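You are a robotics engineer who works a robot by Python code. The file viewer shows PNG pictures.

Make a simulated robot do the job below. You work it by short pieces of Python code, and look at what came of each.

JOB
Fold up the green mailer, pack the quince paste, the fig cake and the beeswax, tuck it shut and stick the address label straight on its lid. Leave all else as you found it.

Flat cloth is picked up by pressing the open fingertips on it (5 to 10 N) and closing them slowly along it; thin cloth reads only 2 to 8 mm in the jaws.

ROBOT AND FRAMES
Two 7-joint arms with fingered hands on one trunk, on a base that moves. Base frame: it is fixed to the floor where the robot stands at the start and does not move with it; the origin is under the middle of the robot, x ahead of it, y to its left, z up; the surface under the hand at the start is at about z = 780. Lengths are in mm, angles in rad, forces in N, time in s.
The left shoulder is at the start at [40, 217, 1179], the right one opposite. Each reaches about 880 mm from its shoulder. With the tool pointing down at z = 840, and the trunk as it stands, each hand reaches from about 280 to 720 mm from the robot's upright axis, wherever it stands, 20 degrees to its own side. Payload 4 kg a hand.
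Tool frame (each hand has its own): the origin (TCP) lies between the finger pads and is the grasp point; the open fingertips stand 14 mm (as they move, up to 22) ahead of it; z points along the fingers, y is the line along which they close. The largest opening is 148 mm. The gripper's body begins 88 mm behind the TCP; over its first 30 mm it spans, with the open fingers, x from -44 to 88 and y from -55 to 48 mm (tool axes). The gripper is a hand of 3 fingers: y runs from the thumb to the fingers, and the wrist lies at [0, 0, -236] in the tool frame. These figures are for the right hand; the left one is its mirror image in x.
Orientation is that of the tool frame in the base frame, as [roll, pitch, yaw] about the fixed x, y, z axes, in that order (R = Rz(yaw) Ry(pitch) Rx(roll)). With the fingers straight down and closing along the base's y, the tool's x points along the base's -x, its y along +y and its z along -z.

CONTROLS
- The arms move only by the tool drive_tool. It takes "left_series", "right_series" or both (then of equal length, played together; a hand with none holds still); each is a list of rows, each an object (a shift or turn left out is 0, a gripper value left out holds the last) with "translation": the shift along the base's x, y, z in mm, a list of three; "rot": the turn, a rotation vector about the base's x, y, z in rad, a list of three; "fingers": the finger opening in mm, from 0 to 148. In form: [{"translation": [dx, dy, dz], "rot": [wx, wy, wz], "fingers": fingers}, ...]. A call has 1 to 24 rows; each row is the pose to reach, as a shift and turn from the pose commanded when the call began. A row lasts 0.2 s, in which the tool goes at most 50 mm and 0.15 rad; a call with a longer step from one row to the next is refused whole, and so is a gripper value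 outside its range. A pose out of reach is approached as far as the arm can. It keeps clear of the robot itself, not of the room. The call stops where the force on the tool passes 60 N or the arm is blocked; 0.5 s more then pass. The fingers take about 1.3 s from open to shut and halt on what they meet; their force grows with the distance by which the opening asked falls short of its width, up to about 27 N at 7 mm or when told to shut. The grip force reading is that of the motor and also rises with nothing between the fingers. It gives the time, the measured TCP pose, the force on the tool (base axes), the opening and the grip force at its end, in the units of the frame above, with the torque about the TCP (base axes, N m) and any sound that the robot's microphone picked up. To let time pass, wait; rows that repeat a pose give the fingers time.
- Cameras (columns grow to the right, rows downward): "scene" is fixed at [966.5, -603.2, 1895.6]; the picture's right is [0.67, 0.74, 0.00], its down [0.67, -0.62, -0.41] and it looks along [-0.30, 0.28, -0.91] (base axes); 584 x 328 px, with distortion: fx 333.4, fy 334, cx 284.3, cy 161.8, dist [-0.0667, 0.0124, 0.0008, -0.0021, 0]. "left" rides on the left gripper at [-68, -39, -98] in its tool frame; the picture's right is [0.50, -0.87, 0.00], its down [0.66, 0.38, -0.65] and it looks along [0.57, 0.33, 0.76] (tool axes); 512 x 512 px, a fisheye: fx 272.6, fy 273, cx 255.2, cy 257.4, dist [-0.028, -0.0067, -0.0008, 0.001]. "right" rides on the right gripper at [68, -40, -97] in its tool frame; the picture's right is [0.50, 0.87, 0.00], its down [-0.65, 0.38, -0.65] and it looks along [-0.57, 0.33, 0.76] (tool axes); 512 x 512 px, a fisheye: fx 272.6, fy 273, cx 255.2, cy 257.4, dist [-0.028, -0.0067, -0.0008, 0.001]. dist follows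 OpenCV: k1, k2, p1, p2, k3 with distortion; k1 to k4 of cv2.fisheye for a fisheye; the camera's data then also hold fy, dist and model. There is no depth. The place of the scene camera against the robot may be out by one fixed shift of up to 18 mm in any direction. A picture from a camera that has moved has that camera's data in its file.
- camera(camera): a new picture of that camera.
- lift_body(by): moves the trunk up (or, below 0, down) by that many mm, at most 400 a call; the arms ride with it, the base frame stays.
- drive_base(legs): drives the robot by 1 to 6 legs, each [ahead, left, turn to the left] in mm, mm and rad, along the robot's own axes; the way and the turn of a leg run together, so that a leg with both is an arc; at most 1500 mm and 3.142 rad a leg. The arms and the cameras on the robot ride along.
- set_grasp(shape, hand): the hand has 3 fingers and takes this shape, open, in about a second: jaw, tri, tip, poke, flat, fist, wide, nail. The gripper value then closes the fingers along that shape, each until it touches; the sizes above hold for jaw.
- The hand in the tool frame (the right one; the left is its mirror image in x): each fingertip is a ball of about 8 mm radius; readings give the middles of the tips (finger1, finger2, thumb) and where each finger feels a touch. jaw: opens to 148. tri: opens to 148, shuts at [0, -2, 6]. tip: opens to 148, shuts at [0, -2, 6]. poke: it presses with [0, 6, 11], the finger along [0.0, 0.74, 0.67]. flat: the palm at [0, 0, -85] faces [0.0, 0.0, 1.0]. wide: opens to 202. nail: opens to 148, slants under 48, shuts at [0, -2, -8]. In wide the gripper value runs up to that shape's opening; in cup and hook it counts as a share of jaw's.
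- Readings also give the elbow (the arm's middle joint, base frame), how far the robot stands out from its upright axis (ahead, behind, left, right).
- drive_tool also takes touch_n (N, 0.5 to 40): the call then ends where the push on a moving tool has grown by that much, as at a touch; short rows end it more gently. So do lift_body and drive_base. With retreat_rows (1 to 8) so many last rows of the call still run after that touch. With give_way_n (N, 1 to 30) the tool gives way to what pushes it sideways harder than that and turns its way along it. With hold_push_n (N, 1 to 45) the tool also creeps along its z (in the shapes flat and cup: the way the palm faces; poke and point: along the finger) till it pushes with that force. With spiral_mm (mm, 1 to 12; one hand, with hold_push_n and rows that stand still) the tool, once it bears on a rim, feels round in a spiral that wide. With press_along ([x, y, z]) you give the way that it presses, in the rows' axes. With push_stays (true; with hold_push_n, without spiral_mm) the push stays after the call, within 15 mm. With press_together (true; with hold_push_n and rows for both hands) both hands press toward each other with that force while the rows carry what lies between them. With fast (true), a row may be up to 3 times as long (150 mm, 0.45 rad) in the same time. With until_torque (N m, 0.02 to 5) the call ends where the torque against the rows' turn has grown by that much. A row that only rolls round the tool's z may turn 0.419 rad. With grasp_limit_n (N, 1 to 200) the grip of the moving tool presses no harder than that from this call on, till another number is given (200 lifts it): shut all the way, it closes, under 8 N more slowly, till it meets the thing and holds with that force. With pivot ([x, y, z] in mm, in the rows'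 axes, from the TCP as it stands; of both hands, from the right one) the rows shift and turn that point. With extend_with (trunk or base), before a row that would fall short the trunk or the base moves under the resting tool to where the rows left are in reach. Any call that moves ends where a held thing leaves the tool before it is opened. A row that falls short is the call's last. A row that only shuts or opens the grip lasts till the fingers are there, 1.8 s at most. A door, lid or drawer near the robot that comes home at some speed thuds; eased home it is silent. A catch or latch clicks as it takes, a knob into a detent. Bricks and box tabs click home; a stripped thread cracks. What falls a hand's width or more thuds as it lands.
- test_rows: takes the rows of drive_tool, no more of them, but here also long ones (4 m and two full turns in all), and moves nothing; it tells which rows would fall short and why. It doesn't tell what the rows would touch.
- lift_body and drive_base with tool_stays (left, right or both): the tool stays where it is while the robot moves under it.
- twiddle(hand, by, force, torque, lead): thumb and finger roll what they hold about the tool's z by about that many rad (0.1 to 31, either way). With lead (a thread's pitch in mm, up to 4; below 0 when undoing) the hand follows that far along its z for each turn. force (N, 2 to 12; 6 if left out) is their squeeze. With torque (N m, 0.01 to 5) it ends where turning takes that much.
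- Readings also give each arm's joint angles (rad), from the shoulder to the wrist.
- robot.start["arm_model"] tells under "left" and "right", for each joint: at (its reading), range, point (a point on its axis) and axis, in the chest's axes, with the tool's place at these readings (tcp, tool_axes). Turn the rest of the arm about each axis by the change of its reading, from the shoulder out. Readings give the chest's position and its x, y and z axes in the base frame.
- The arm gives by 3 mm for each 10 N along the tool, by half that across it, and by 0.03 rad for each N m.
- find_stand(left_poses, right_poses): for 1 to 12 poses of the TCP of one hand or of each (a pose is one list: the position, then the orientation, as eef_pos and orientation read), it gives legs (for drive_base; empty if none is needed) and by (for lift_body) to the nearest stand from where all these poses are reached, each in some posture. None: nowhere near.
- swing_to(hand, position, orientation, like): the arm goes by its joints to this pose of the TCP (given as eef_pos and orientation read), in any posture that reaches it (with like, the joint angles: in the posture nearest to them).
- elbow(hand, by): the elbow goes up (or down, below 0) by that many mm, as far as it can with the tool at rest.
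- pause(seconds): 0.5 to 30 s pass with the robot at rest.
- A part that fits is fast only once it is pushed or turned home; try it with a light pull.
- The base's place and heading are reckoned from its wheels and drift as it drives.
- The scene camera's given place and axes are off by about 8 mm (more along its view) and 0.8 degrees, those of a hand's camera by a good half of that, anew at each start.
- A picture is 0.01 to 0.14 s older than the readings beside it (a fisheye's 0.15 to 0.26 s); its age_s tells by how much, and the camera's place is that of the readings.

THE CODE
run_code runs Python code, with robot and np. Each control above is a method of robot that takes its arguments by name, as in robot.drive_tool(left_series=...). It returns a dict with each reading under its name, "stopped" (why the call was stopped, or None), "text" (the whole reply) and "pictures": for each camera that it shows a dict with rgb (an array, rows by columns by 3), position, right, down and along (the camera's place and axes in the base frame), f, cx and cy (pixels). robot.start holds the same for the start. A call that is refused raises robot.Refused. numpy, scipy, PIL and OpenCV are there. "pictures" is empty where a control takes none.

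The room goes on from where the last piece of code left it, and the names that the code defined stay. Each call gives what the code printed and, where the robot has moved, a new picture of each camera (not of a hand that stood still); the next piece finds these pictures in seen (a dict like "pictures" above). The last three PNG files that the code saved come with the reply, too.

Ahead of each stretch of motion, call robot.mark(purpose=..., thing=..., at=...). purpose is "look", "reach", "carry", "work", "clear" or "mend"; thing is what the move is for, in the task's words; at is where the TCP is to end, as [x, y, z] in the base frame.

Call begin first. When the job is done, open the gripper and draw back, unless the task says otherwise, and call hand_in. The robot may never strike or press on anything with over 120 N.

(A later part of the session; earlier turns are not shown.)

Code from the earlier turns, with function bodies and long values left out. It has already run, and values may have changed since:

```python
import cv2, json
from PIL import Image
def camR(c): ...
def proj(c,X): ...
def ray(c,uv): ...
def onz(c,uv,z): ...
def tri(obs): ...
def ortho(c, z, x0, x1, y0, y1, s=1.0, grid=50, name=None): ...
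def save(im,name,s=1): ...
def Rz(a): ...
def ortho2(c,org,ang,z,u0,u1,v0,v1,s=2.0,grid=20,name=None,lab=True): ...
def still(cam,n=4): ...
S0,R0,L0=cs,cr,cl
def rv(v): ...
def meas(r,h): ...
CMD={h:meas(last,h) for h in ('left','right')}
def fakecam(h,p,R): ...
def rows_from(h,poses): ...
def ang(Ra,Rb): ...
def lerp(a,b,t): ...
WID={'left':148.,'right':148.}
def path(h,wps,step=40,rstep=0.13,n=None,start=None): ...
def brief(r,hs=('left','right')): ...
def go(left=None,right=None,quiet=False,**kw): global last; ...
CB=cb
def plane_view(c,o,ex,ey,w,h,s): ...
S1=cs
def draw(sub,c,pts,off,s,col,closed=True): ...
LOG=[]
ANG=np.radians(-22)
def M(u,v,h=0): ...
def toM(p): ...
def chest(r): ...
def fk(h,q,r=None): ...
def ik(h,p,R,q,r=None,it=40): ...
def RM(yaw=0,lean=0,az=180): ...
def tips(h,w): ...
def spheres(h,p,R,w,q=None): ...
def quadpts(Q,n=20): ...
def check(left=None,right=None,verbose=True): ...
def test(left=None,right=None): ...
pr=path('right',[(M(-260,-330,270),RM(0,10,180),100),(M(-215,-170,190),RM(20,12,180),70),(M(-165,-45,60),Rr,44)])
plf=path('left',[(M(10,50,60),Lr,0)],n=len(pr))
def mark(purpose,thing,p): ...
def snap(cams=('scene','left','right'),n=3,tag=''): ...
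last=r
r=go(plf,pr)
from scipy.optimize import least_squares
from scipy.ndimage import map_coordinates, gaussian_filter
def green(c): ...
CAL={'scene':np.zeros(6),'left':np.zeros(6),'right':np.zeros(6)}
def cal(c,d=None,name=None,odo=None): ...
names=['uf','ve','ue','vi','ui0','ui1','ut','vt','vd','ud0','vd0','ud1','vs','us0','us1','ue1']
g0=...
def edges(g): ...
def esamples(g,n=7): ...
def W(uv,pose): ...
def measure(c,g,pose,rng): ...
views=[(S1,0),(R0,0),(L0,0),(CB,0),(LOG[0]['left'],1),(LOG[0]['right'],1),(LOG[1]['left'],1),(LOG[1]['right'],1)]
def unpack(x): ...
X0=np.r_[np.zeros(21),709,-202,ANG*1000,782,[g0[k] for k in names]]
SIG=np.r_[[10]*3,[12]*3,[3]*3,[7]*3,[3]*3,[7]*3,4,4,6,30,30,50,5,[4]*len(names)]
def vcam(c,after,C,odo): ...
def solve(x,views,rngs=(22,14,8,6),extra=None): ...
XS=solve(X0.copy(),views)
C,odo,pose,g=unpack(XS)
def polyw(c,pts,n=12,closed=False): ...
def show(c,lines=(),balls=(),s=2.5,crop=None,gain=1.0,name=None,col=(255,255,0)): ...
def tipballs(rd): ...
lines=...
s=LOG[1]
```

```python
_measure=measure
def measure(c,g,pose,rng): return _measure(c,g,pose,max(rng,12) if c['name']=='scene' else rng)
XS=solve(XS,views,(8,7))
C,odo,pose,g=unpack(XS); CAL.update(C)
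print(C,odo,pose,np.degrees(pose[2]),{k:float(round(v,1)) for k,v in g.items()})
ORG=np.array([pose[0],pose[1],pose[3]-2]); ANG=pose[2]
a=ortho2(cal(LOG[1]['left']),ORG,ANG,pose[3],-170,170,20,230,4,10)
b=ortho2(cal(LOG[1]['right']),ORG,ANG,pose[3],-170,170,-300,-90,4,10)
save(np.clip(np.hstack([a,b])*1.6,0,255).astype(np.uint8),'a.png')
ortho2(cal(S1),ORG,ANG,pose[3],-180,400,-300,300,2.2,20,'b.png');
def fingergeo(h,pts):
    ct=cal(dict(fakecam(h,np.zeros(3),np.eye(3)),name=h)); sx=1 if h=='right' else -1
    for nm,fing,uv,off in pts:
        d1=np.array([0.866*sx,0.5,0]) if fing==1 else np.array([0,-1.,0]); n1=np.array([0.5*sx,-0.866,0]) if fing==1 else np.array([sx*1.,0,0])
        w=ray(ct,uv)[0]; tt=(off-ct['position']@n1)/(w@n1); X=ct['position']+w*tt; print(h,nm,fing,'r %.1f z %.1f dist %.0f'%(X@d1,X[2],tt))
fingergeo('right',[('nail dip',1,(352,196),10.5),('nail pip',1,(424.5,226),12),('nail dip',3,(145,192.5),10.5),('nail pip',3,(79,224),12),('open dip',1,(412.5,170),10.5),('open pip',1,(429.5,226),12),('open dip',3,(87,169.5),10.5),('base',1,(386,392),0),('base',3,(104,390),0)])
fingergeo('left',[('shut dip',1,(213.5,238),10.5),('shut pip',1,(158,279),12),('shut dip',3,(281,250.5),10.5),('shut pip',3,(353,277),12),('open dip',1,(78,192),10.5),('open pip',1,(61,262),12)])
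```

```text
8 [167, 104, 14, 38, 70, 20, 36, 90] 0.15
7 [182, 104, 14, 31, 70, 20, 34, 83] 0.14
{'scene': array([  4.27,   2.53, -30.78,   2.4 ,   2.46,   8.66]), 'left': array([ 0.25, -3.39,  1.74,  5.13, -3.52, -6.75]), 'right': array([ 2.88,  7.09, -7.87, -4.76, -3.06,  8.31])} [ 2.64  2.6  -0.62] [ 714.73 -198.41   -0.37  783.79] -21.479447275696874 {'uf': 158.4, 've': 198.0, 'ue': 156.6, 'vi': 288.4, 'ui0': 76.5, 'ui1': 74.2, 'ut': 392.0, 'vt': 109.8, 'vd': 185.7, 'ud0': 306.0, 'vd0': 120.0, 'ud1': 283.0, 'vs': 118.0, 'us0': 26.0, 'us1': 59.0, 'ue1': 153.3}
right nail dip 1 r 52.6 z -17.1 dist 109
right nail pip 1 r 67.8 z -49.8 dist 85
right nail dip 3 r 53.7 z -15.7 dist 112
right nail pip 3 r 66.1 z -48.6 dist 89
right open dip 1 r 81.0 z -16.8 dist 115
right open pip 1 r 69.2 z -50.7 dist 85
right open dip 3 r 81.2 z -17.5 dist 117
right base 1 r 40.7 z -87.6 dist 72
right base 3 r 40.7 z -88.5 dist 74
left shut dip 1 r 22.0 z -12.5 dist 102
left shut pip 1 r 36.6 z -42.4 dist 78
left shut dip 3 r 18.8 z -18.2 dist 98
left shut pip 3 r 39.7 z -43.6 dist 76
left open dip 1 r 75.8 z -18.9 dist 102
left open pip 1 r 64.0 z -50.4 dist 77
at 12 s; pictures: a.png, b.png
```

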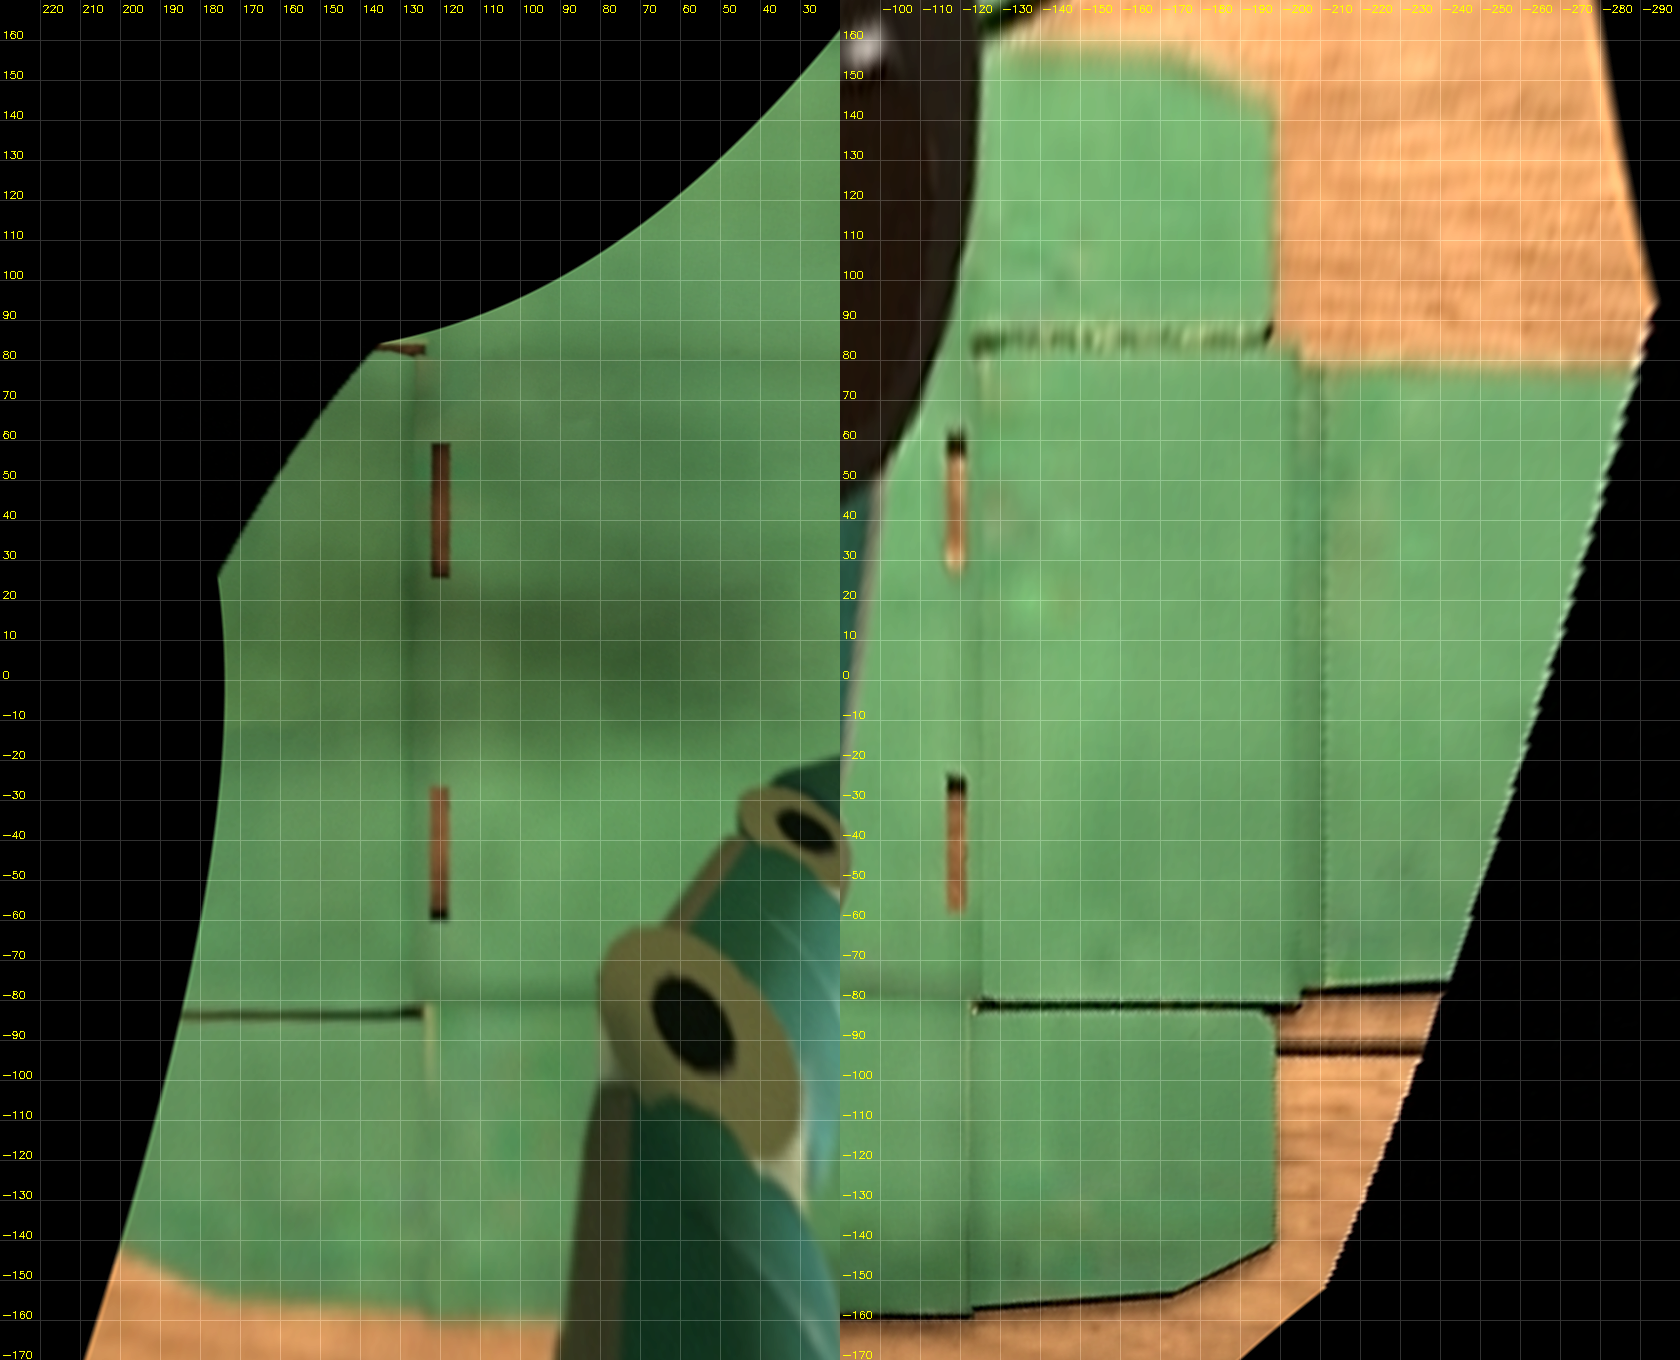

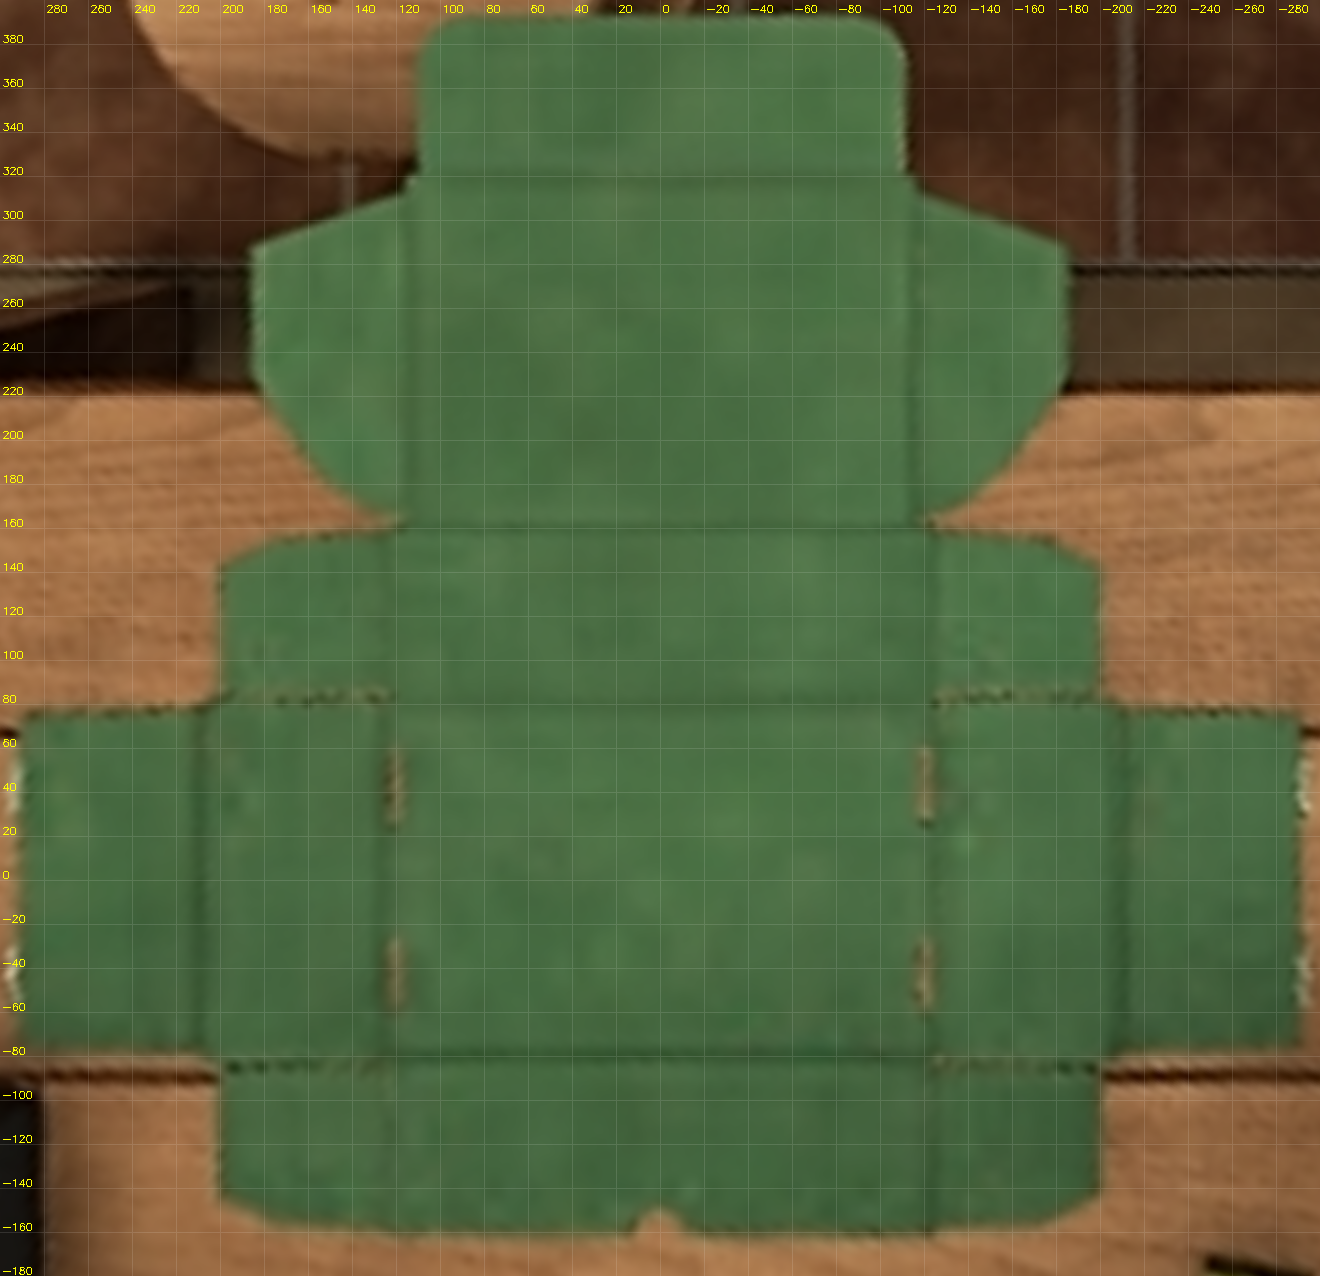

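```python
def at(R,tip,p,w=None): return (np.asarray(p,float)-R@np.asarray(tip,float),R,w)
def tipM(h,i,r=None):
    r=r or last; p,R=meas(r,h); return toM(p+R@np.array(r[h+'_fingertips'][i]))
def hold(h,n=2): return [(CMD[h][0],CMD[h][1],WID[h])]*n
NT=np.array([25.3,15.5,-8.2])
Rr=RM(30,7,180); Lr=RM(60,25,90)
pr=path('right',[at(Rr,NT,M(-178,-45,14),44)],step=20)
plf=path('left',[(M(10,50,24),Lr,0)],n=len(pr))
mark('reach','front wall of the green mailer',pr[-1][0])
go(plf,pr)
mark('work','hold the green mailer down',M(10,50,18))
r=go(left=hold('left',3),hold_push_n=8,press_along=[0,0,-1],push_stays=True)
print([tipM('left',i) for i in range(3)])
mark('reach','front wall of the green mailer',at(Rr,NT,M(-178,-45,8))[0])
r=go(right=hold('right',3),hold_push_n=3)
print([tipM('right',i) for i in range(3)],r['right_fingertips'])
brief(r)
s=snap(tag='nail down')
show(cal(s['right']),[],tipballs(s['read']),name='a.png',gain=1.5,s=5,crop=(200,100,460,360));
```

```text
t 12.8 stopped: None
  left [741.9, -154.2, 805.1] [-2.909, -0.375, -2.514] F [0.1, 0.1, -0.5] T [-0.02, 0.04, 0.02] w 0.2 g 27.0
  right [559.1, -186.3, 793.5] [-3.084, 0.107, -2.991] F [0.2, -0.2, 0.2] T [0.02, 0.02, -0.02] w 42.9 g 0.0
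  | left joints allow a turn about the tool's z of: [2.618, -3.491]
  | right joints allow a turn about the tool's z of: [1.222, -5.585]
t 13.8 stopped: None
  left [742.8, -154.2, 799.0] [-2.908, -0.378, -2.514] F [0.1, 0.4, 7.1] T [0.0, 0.0, -0.01] w 0.2 g 26.9
  | left_mean force: [0.4, 0.55, 1.97]
  | left_still pressing with: 8
  | right_mean force: [-0.05, 0.15, -0.01]
  | left joints allow a turn about the tool's z of: [2.618, -3.491]
[array([ 9.83, 53.92,  9.39]), array([ 3.69, 47.25, 12.65]), array([15.01, 45.71, 13.62])]
t 14.8 stopped: None
  right [561.0, -186.0, 788.6] [-3.083, 0.108, -2.991] F [-0.5, 0.1, -0.6] T [0.0, 0.01, 0.01] w 42.9 g 0.1
  | left_mean force: [0.59, 1.32, 8.47]
  | left_still pressing with: 8
  | right_mean force: [-0.52, -0.13, 0.11]
  | right joints allow a turn about the tool's z of: [1.222, -5.585]
[array([-178.04,  -43.95,   11.32]), array([-133.68,  -20.06,   17.18]), array([-133.75,  -70.69,   16.3 ])] [[25.3, 15.5, -8.2], [-25.4, 13.9, -8.5], [0.0, -29.9, -7.8]]
t 14.8 stopped: None
  left [742.9, -154.2, 798.8] [-2.907, -0.375, -2.516] F [0.9, 1.7, 8.5] T [0.06, -0.01, -0.01] w 0.2 g 26.8
  right [561.0, -186.0, 788.6] [-3.083, 0.108, -2.991] F [-0.5, 0.1, -0.6] T [0.0, 0.01, 0.01] w 42.9 g 0.1
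  | left_mean force: [0.59, 1.32, 8.47]
  | left_still pressing with: 8
  | right_mean force: [-0.52, -0.13, 0.11]
  | right joints allow a turn about the tool's z of: [1.222, -5.585]
at 15 s; pictures: scene, right, left, a.png
```

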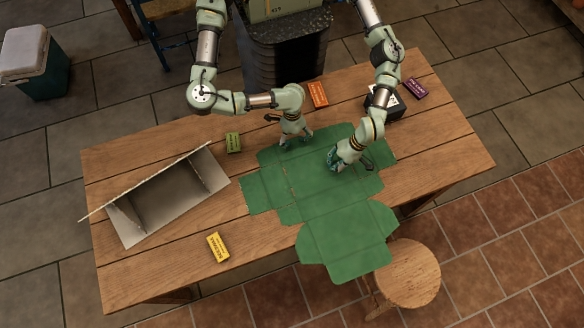

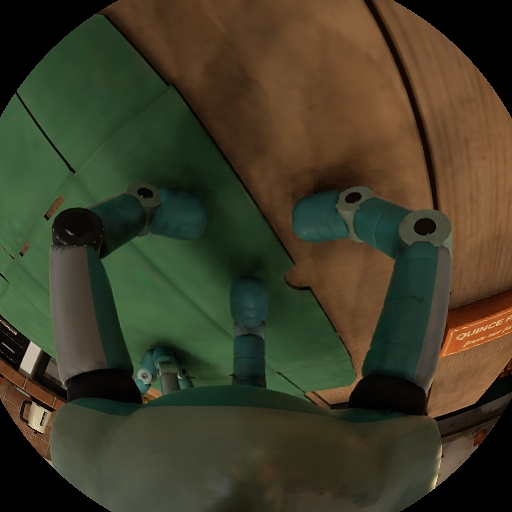

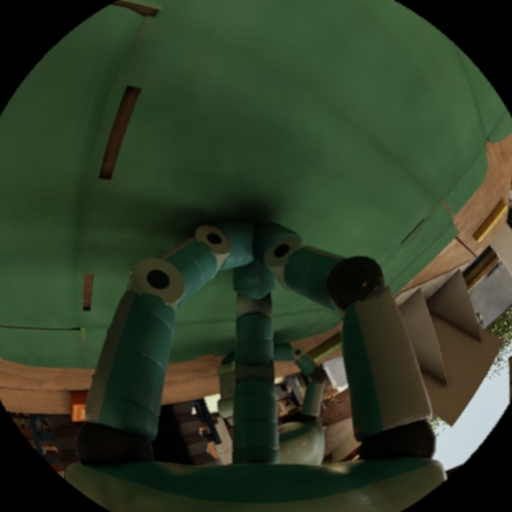

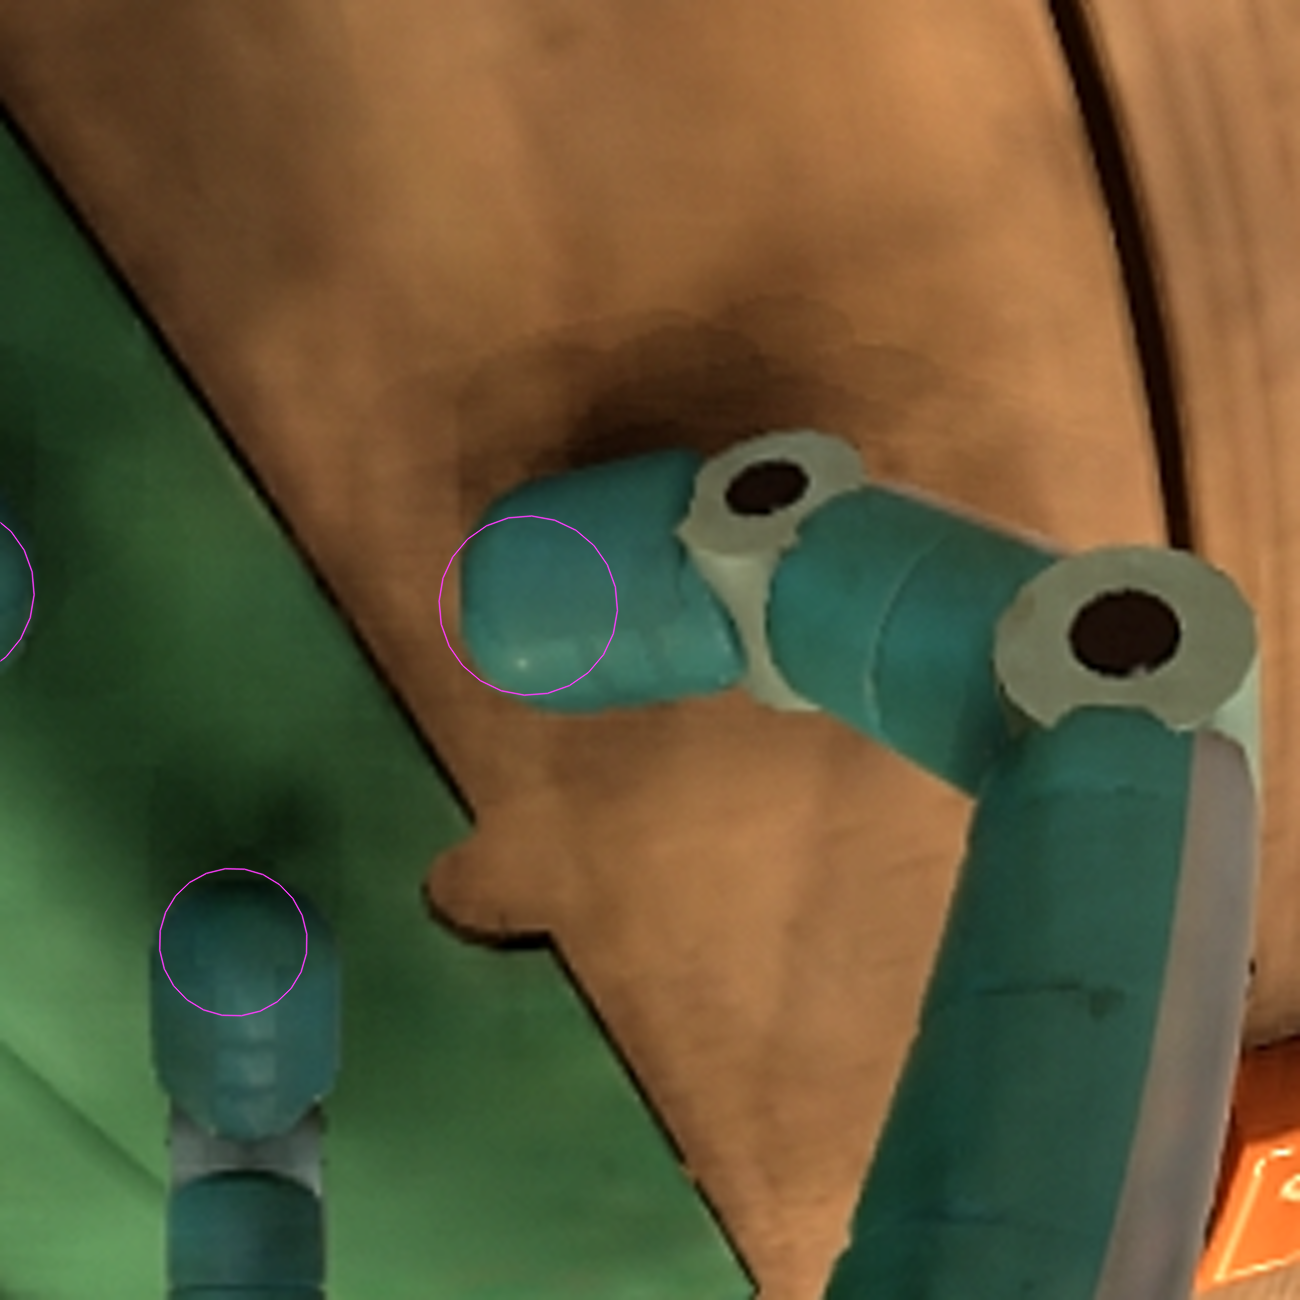

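```python
mark('work','get under the front wall',at(Rr,NT,M(-165,-45,8))[0])
r=go(right=[at(Rr,NT,M(-176,-45,8.5),44)]*5,hold_push_n=3,press_along=[0,0,-1],push_stays=True)
print([tipM('right',i) for i in range(3)],r['right_fingertips'])
s=snap(['right'],tag='nail down')
show(cal(s['right']),[],tipballs(s['read']),name='a.png',gain=1.5,s=5,crop=(200,100,460,360));
```

```text
t 15.9 stopped: None
  right [560.5, -186.4, 783.7] [-3.079, 0.1, -2.989] F [-1.1, -0.6, 2.4] T [0.05, 0.04, 0.01] w 43.1 g 0.0
  | left_mean force: [0.79, 1.88, 8.66]
  | left_still pressing with: 8
  | right_mean force: [-0.03, -0.02, 0.11]
  | right_still pressing with: 3
  | right_touch: [[26.2, 15.6, -0.7], -, -]
  | right joints allow a turn about the tool's z of: [1.222, -5.585]
[array([-178.31,  -45.22,    7.78]), array([-133.99,  -20.51,   12.03]), array([-133.98,  -71.15,   11.52])] [[25.5, 14.8, -9.4], [-25.4, 13.9, -8.5], [0.0, -29.9, -7.8]]
at 16 s; pictures: scene, right, a.png
```

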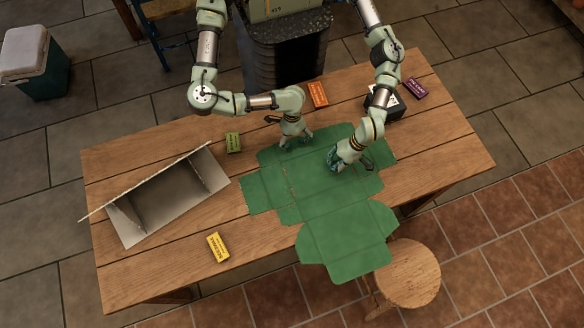

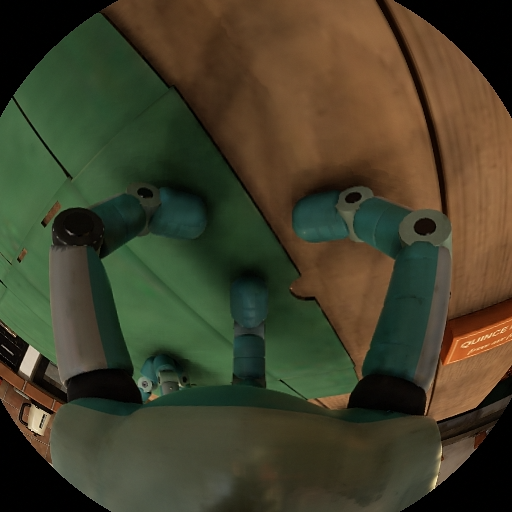

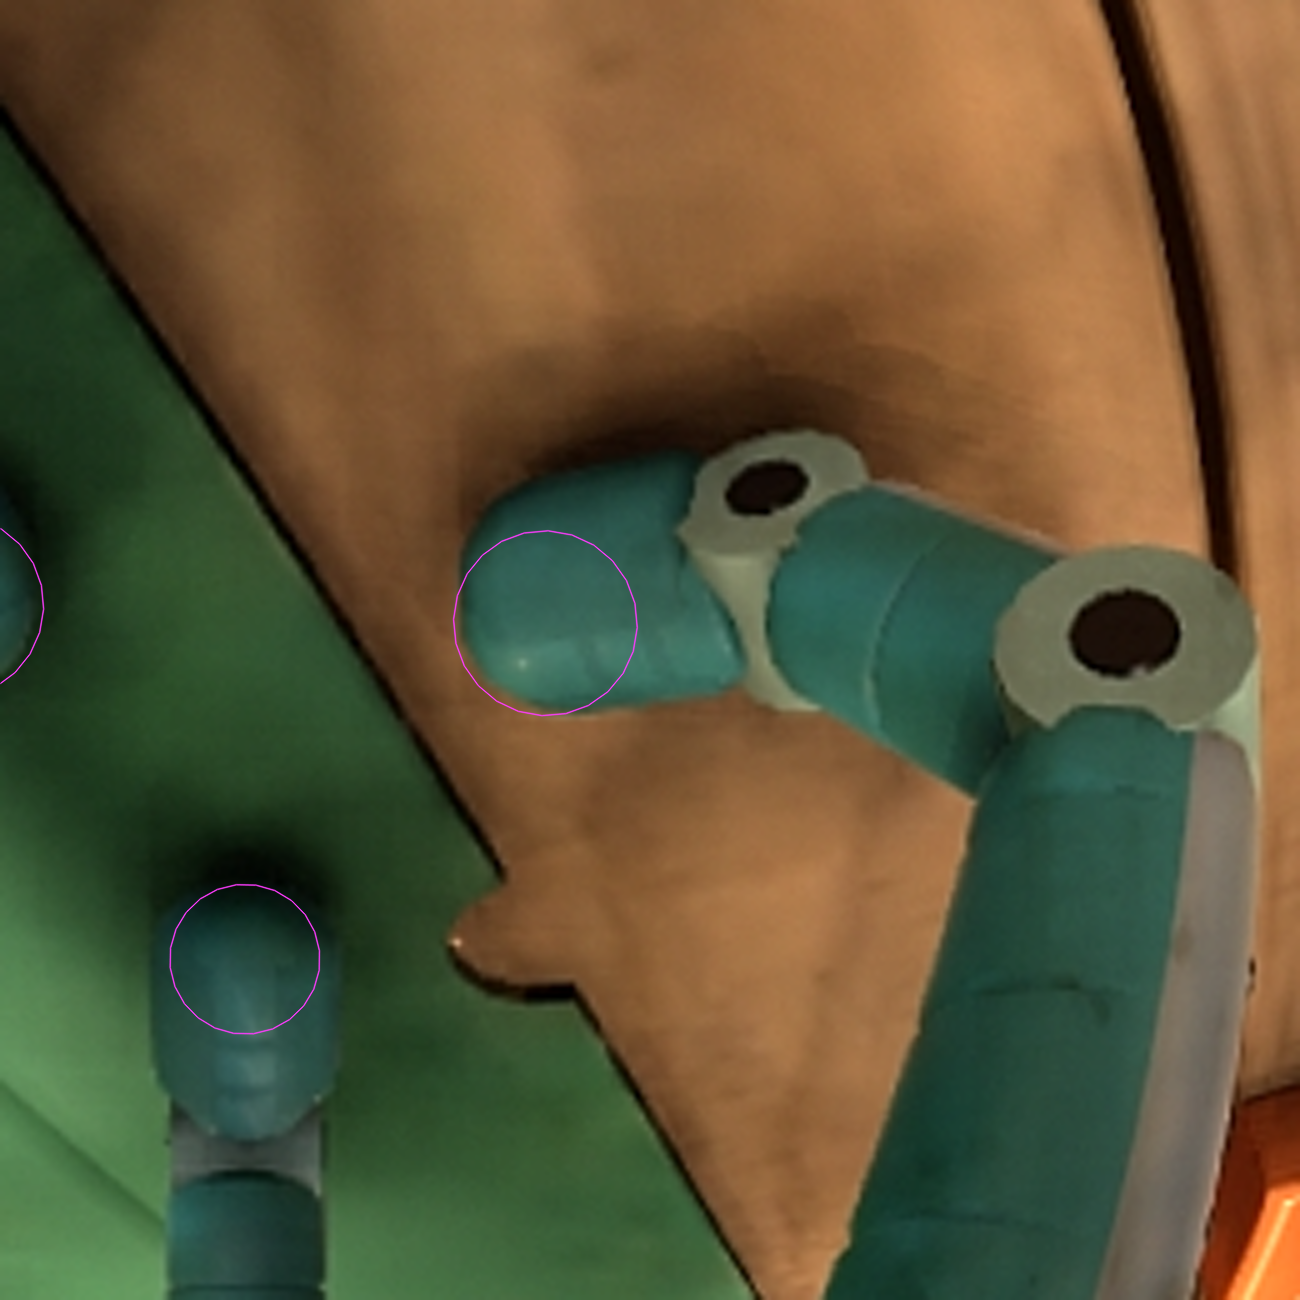

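```python
def dM(u,v,h): return Rz(ANG)@np.array([u,v,h],float)
def shift(h,ds,w=None): return [(CMD[h][0]+dM(*d),CMD[h][1],WID[h] if w is None else w) for d in ds]
r=go(right=shift('right',[(x,0,0) for x in (4,8,11,14,16,17,17)]),hold_push_n=3,press_along=[0,0,-1],push_stays=True)
print([tipM('right',i) for i in range(3)],r['right_fingertips'],tipM('left',0))
s=snap(tag='nail at edge')
show(cal(s['right']),[],tipballs(s['read']),name='a.png',gain=1.5,s=5,crop=(200,100,460,360));
```

```text
t 17.7 stopped: None
  right [575.8, -192.6, 783.9] [-3.08, 0.095, -2.991] F [-2.8, 0.3, 3.6] T [0.07, 0.1, 0.04] w 44.3 g 0.1
  | left_still pressing with: 8
  | right_still pressing with: 3
  | right_touch: [[23.9, 14.7, -1.1], -, -]
  | right joints allow a turn about the tool's z of: [1.396, -5.411]
[array([-164.16,  -46.91,    6.56]), array([-117.39,  -20.69,   12.12]), array([-117.47,  -71.32,   11.7 ])] [[28.5, 14.7, -8.1], [-25.4, 13.9, -8.5], [0.0, -29.9, -7.8]] [ 9.86 53.93  9.3 ]
at 18 s; pictures: scene, right, a.png
```

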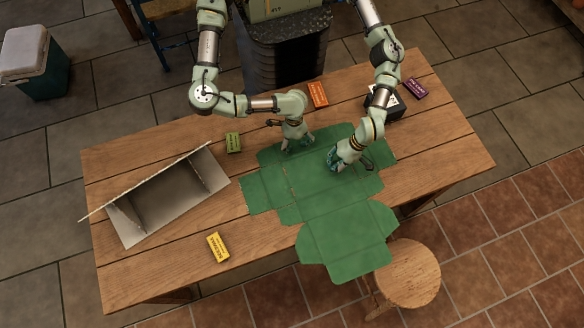

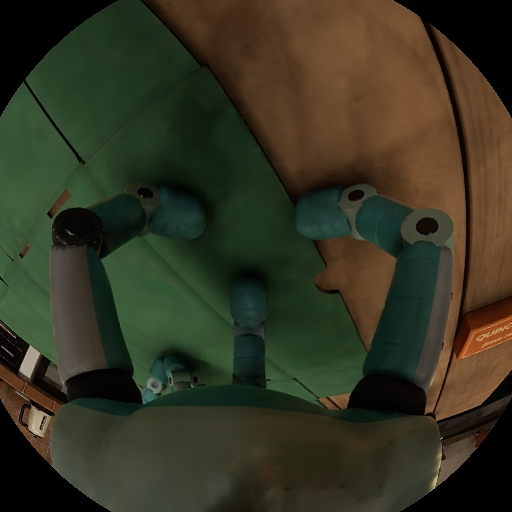

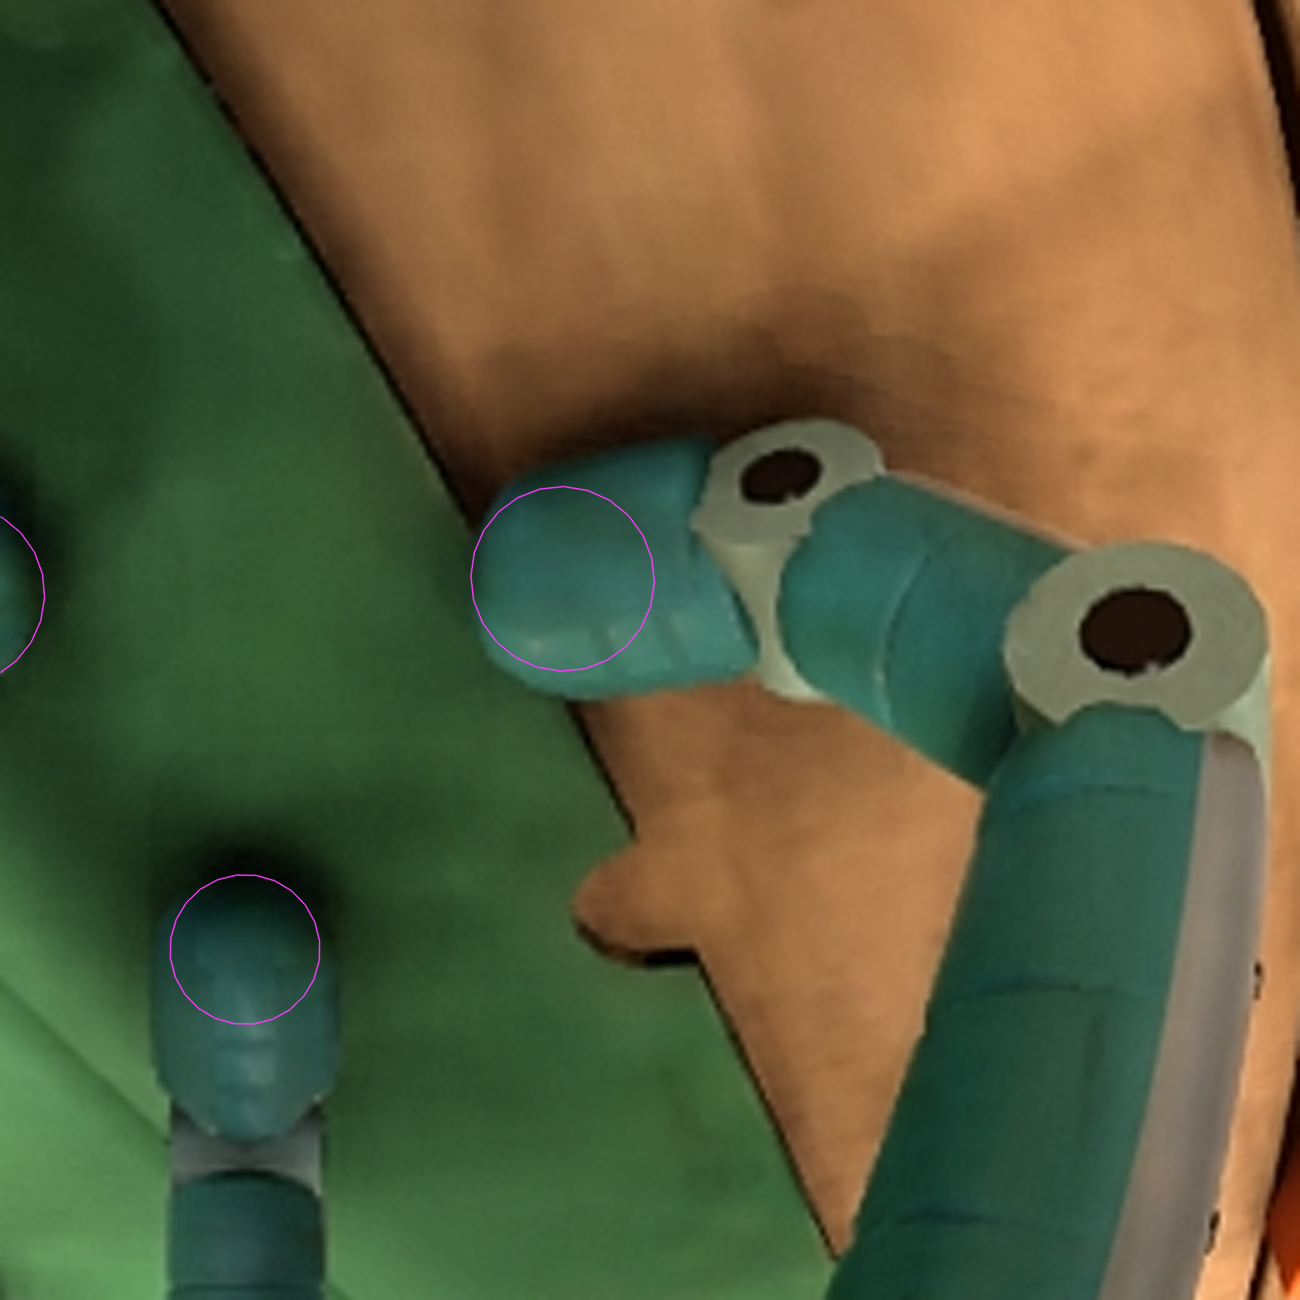

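```python
p0=toM(CMD['right'][0]+CMD['right'][1]@NT); print(p0)
def arc_front(phi,rad,v=-46): 
    a=np.radians(phi); return M(-80-rad*np.cos(a),v,0.5+rad*np.sin(a))
rad0=np.hypot(p0[0]+80,p0[2]-0.5); ph0=np.degrees(np.arctan2(p0[2]-0.5,-80-p0[0])); print(rad0,ph0)
rows=[at(RM(30,7,180),NT,arc_front(ph0,rad0-2.5),44)]
for k,dp in enumerate((1.5,3.5,6,9,12)):
    rows.append(at(RM(30,7+dp*0.4,180),NT,arc_front(ph0+dp,rad0-3),44))
mark('work','raise the front wall',rows[-1][0])
r=go(right=rows)
print([tipM('right',i) for i in range(3)],r['right_fingertips'],tipM('left',0))
s=snap(tag='nail lift')
show(cal(s['right']),[],tipballs(s['read']),name='a.png',gain=1.5,s=5,crop=(200,100,460,360));
```

```text
[-161.81  -44.62    6.91]
82.05938292360297 4.481954548945707
t 19.3 stopped: None
  right [583.7, -196.9, 800.2] [-3.033, 0.183, -2.982] F [-0.2, -0.4, 0.7] T [0.05, 0.02, 0.0] w 45.3 g 0.1
  | left_still pressing with: 8
  | right joints allow a turn about the tool's z of: [1.222, -5.585]
[array([-150.01,  -45.34,   21.58]), array([-109.59,  -21.81,   29.86]), array([-109.5 ,  -72.44,   29.23])] [[22.1, 14.2, -8.9], [-25.4, 13.9, -8.5], [0.0, -29.9, -7.8]] [11.86 52.88  9.49]
at 19 s; pictures: scene, right, a.png
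```

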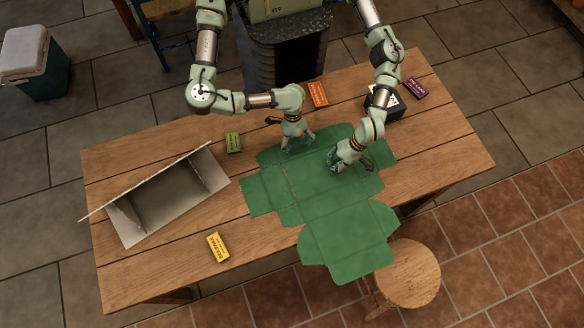

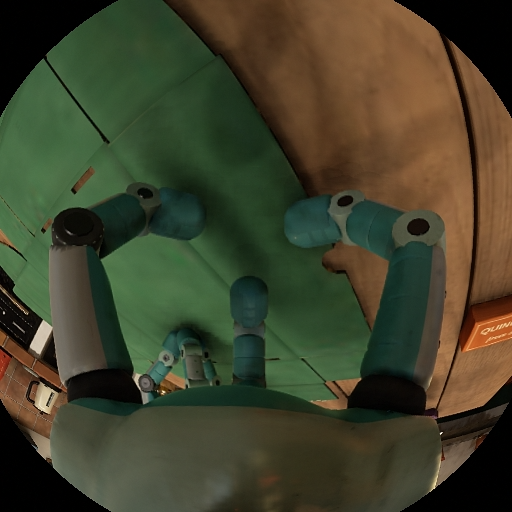

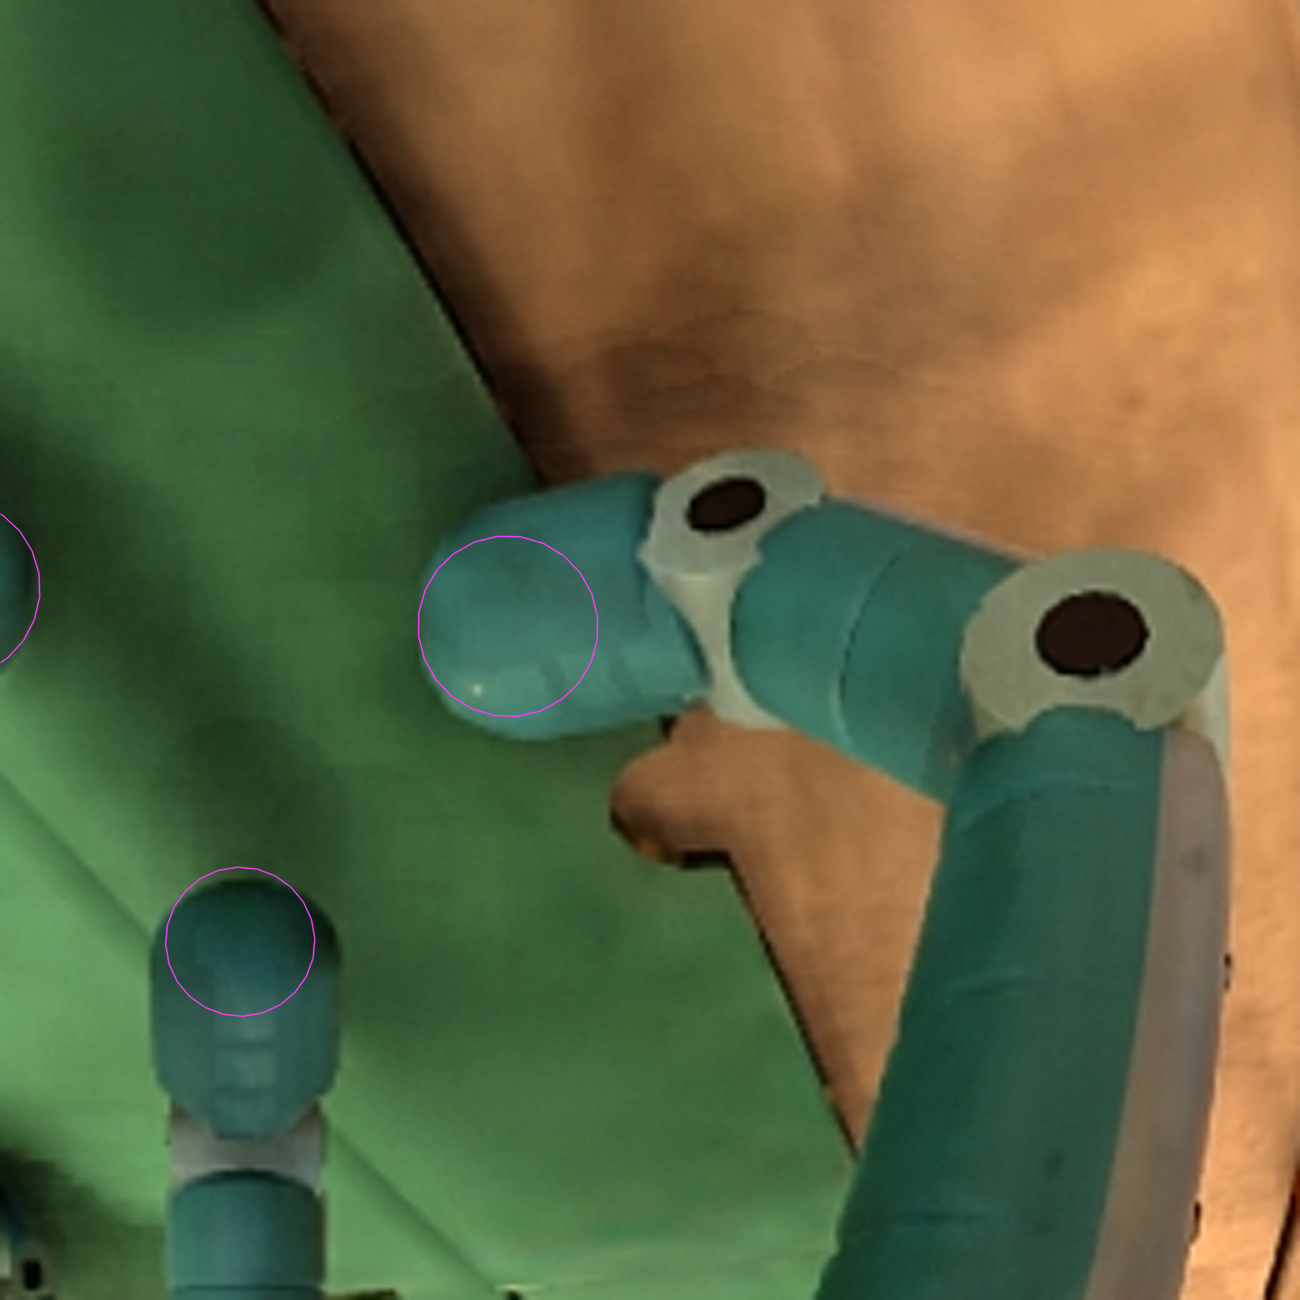

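```python
s=LOG[-1]
def fitpose(cams,pose0,rngs=(10,6),mask=None):
    pz=np.array(pose0,float)
    for rng in rngs:
        ms=[[m for m in measure(c,g,pz,rng) if mask is None or mask(esamples(g)[0][m[0]])] for c in cams]; Pp,N=esamples(g)
        def res(x):
            o=[]; ps=np.r_[x[0],x[1],x[2]/1000,pz[3]]
            for cc,m in zip(cams,ms):
                if not m: continue
                idx=[i for i,_ in m]; uv=np.array([u for _,u in m]); T=np.c_[-N[idx,1],N[idx,0]]
                p0=proj(cc,W(Pp[idx],ps)); d=proj(cc,W(Pp[idx]+T,ps))-p0; d/=np.linalg.norm(d,axis=1,keepdims=True)+1e-9
                o.append((uv-p0)[:,0]*d[:,1]-(uv-p0)[:,1]*d[:,0])
            return np.concatenate(o)
        x=least_squares(res,[pz[0],pz[1],pz[2]*1000],loss='soft_l1').x; pz[:3]=x[0],x[1],x[2]/1000
    return pz,[len(m) for m in ms]
for k in (-3,-2,-1):
  for cam in ('scene','left','right'):
    if cam in LOG[k]:
        pz,n=fitpose([cal(LOG[k][cam])],pose); print(k,cam,toM(np.r_[pz[:2],0])[:2],np.degrees(pz[2]-ANG).round(2),n)
lines=[W(np.array(e),pose) for e in edges(g)]
show(cal(s['left']),lines,tipballs(s['read']),name='a.png',gain=1.8);
show(cal(s['right']),lines,tipballs(s['read']),name='b.png',gain=1.6);
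```

```text
-3 right [-1.08  1.24] 0.12 [24]
-2 scene [-0.16 -0.13] 0.01 [157]
-2 left [  0.41 -20.75] 0.14 [23]
-2 right [0.7 2.1] 0.07 [20]
-1 scene [ 2.62 -0.42] 0.92 [157]
-1 left [  3.12 -11.26] 0.78 [13]
-1 right [5.23 2.  ] 0.87 [19]
at 19 s; pictures: a.png, b.png
```

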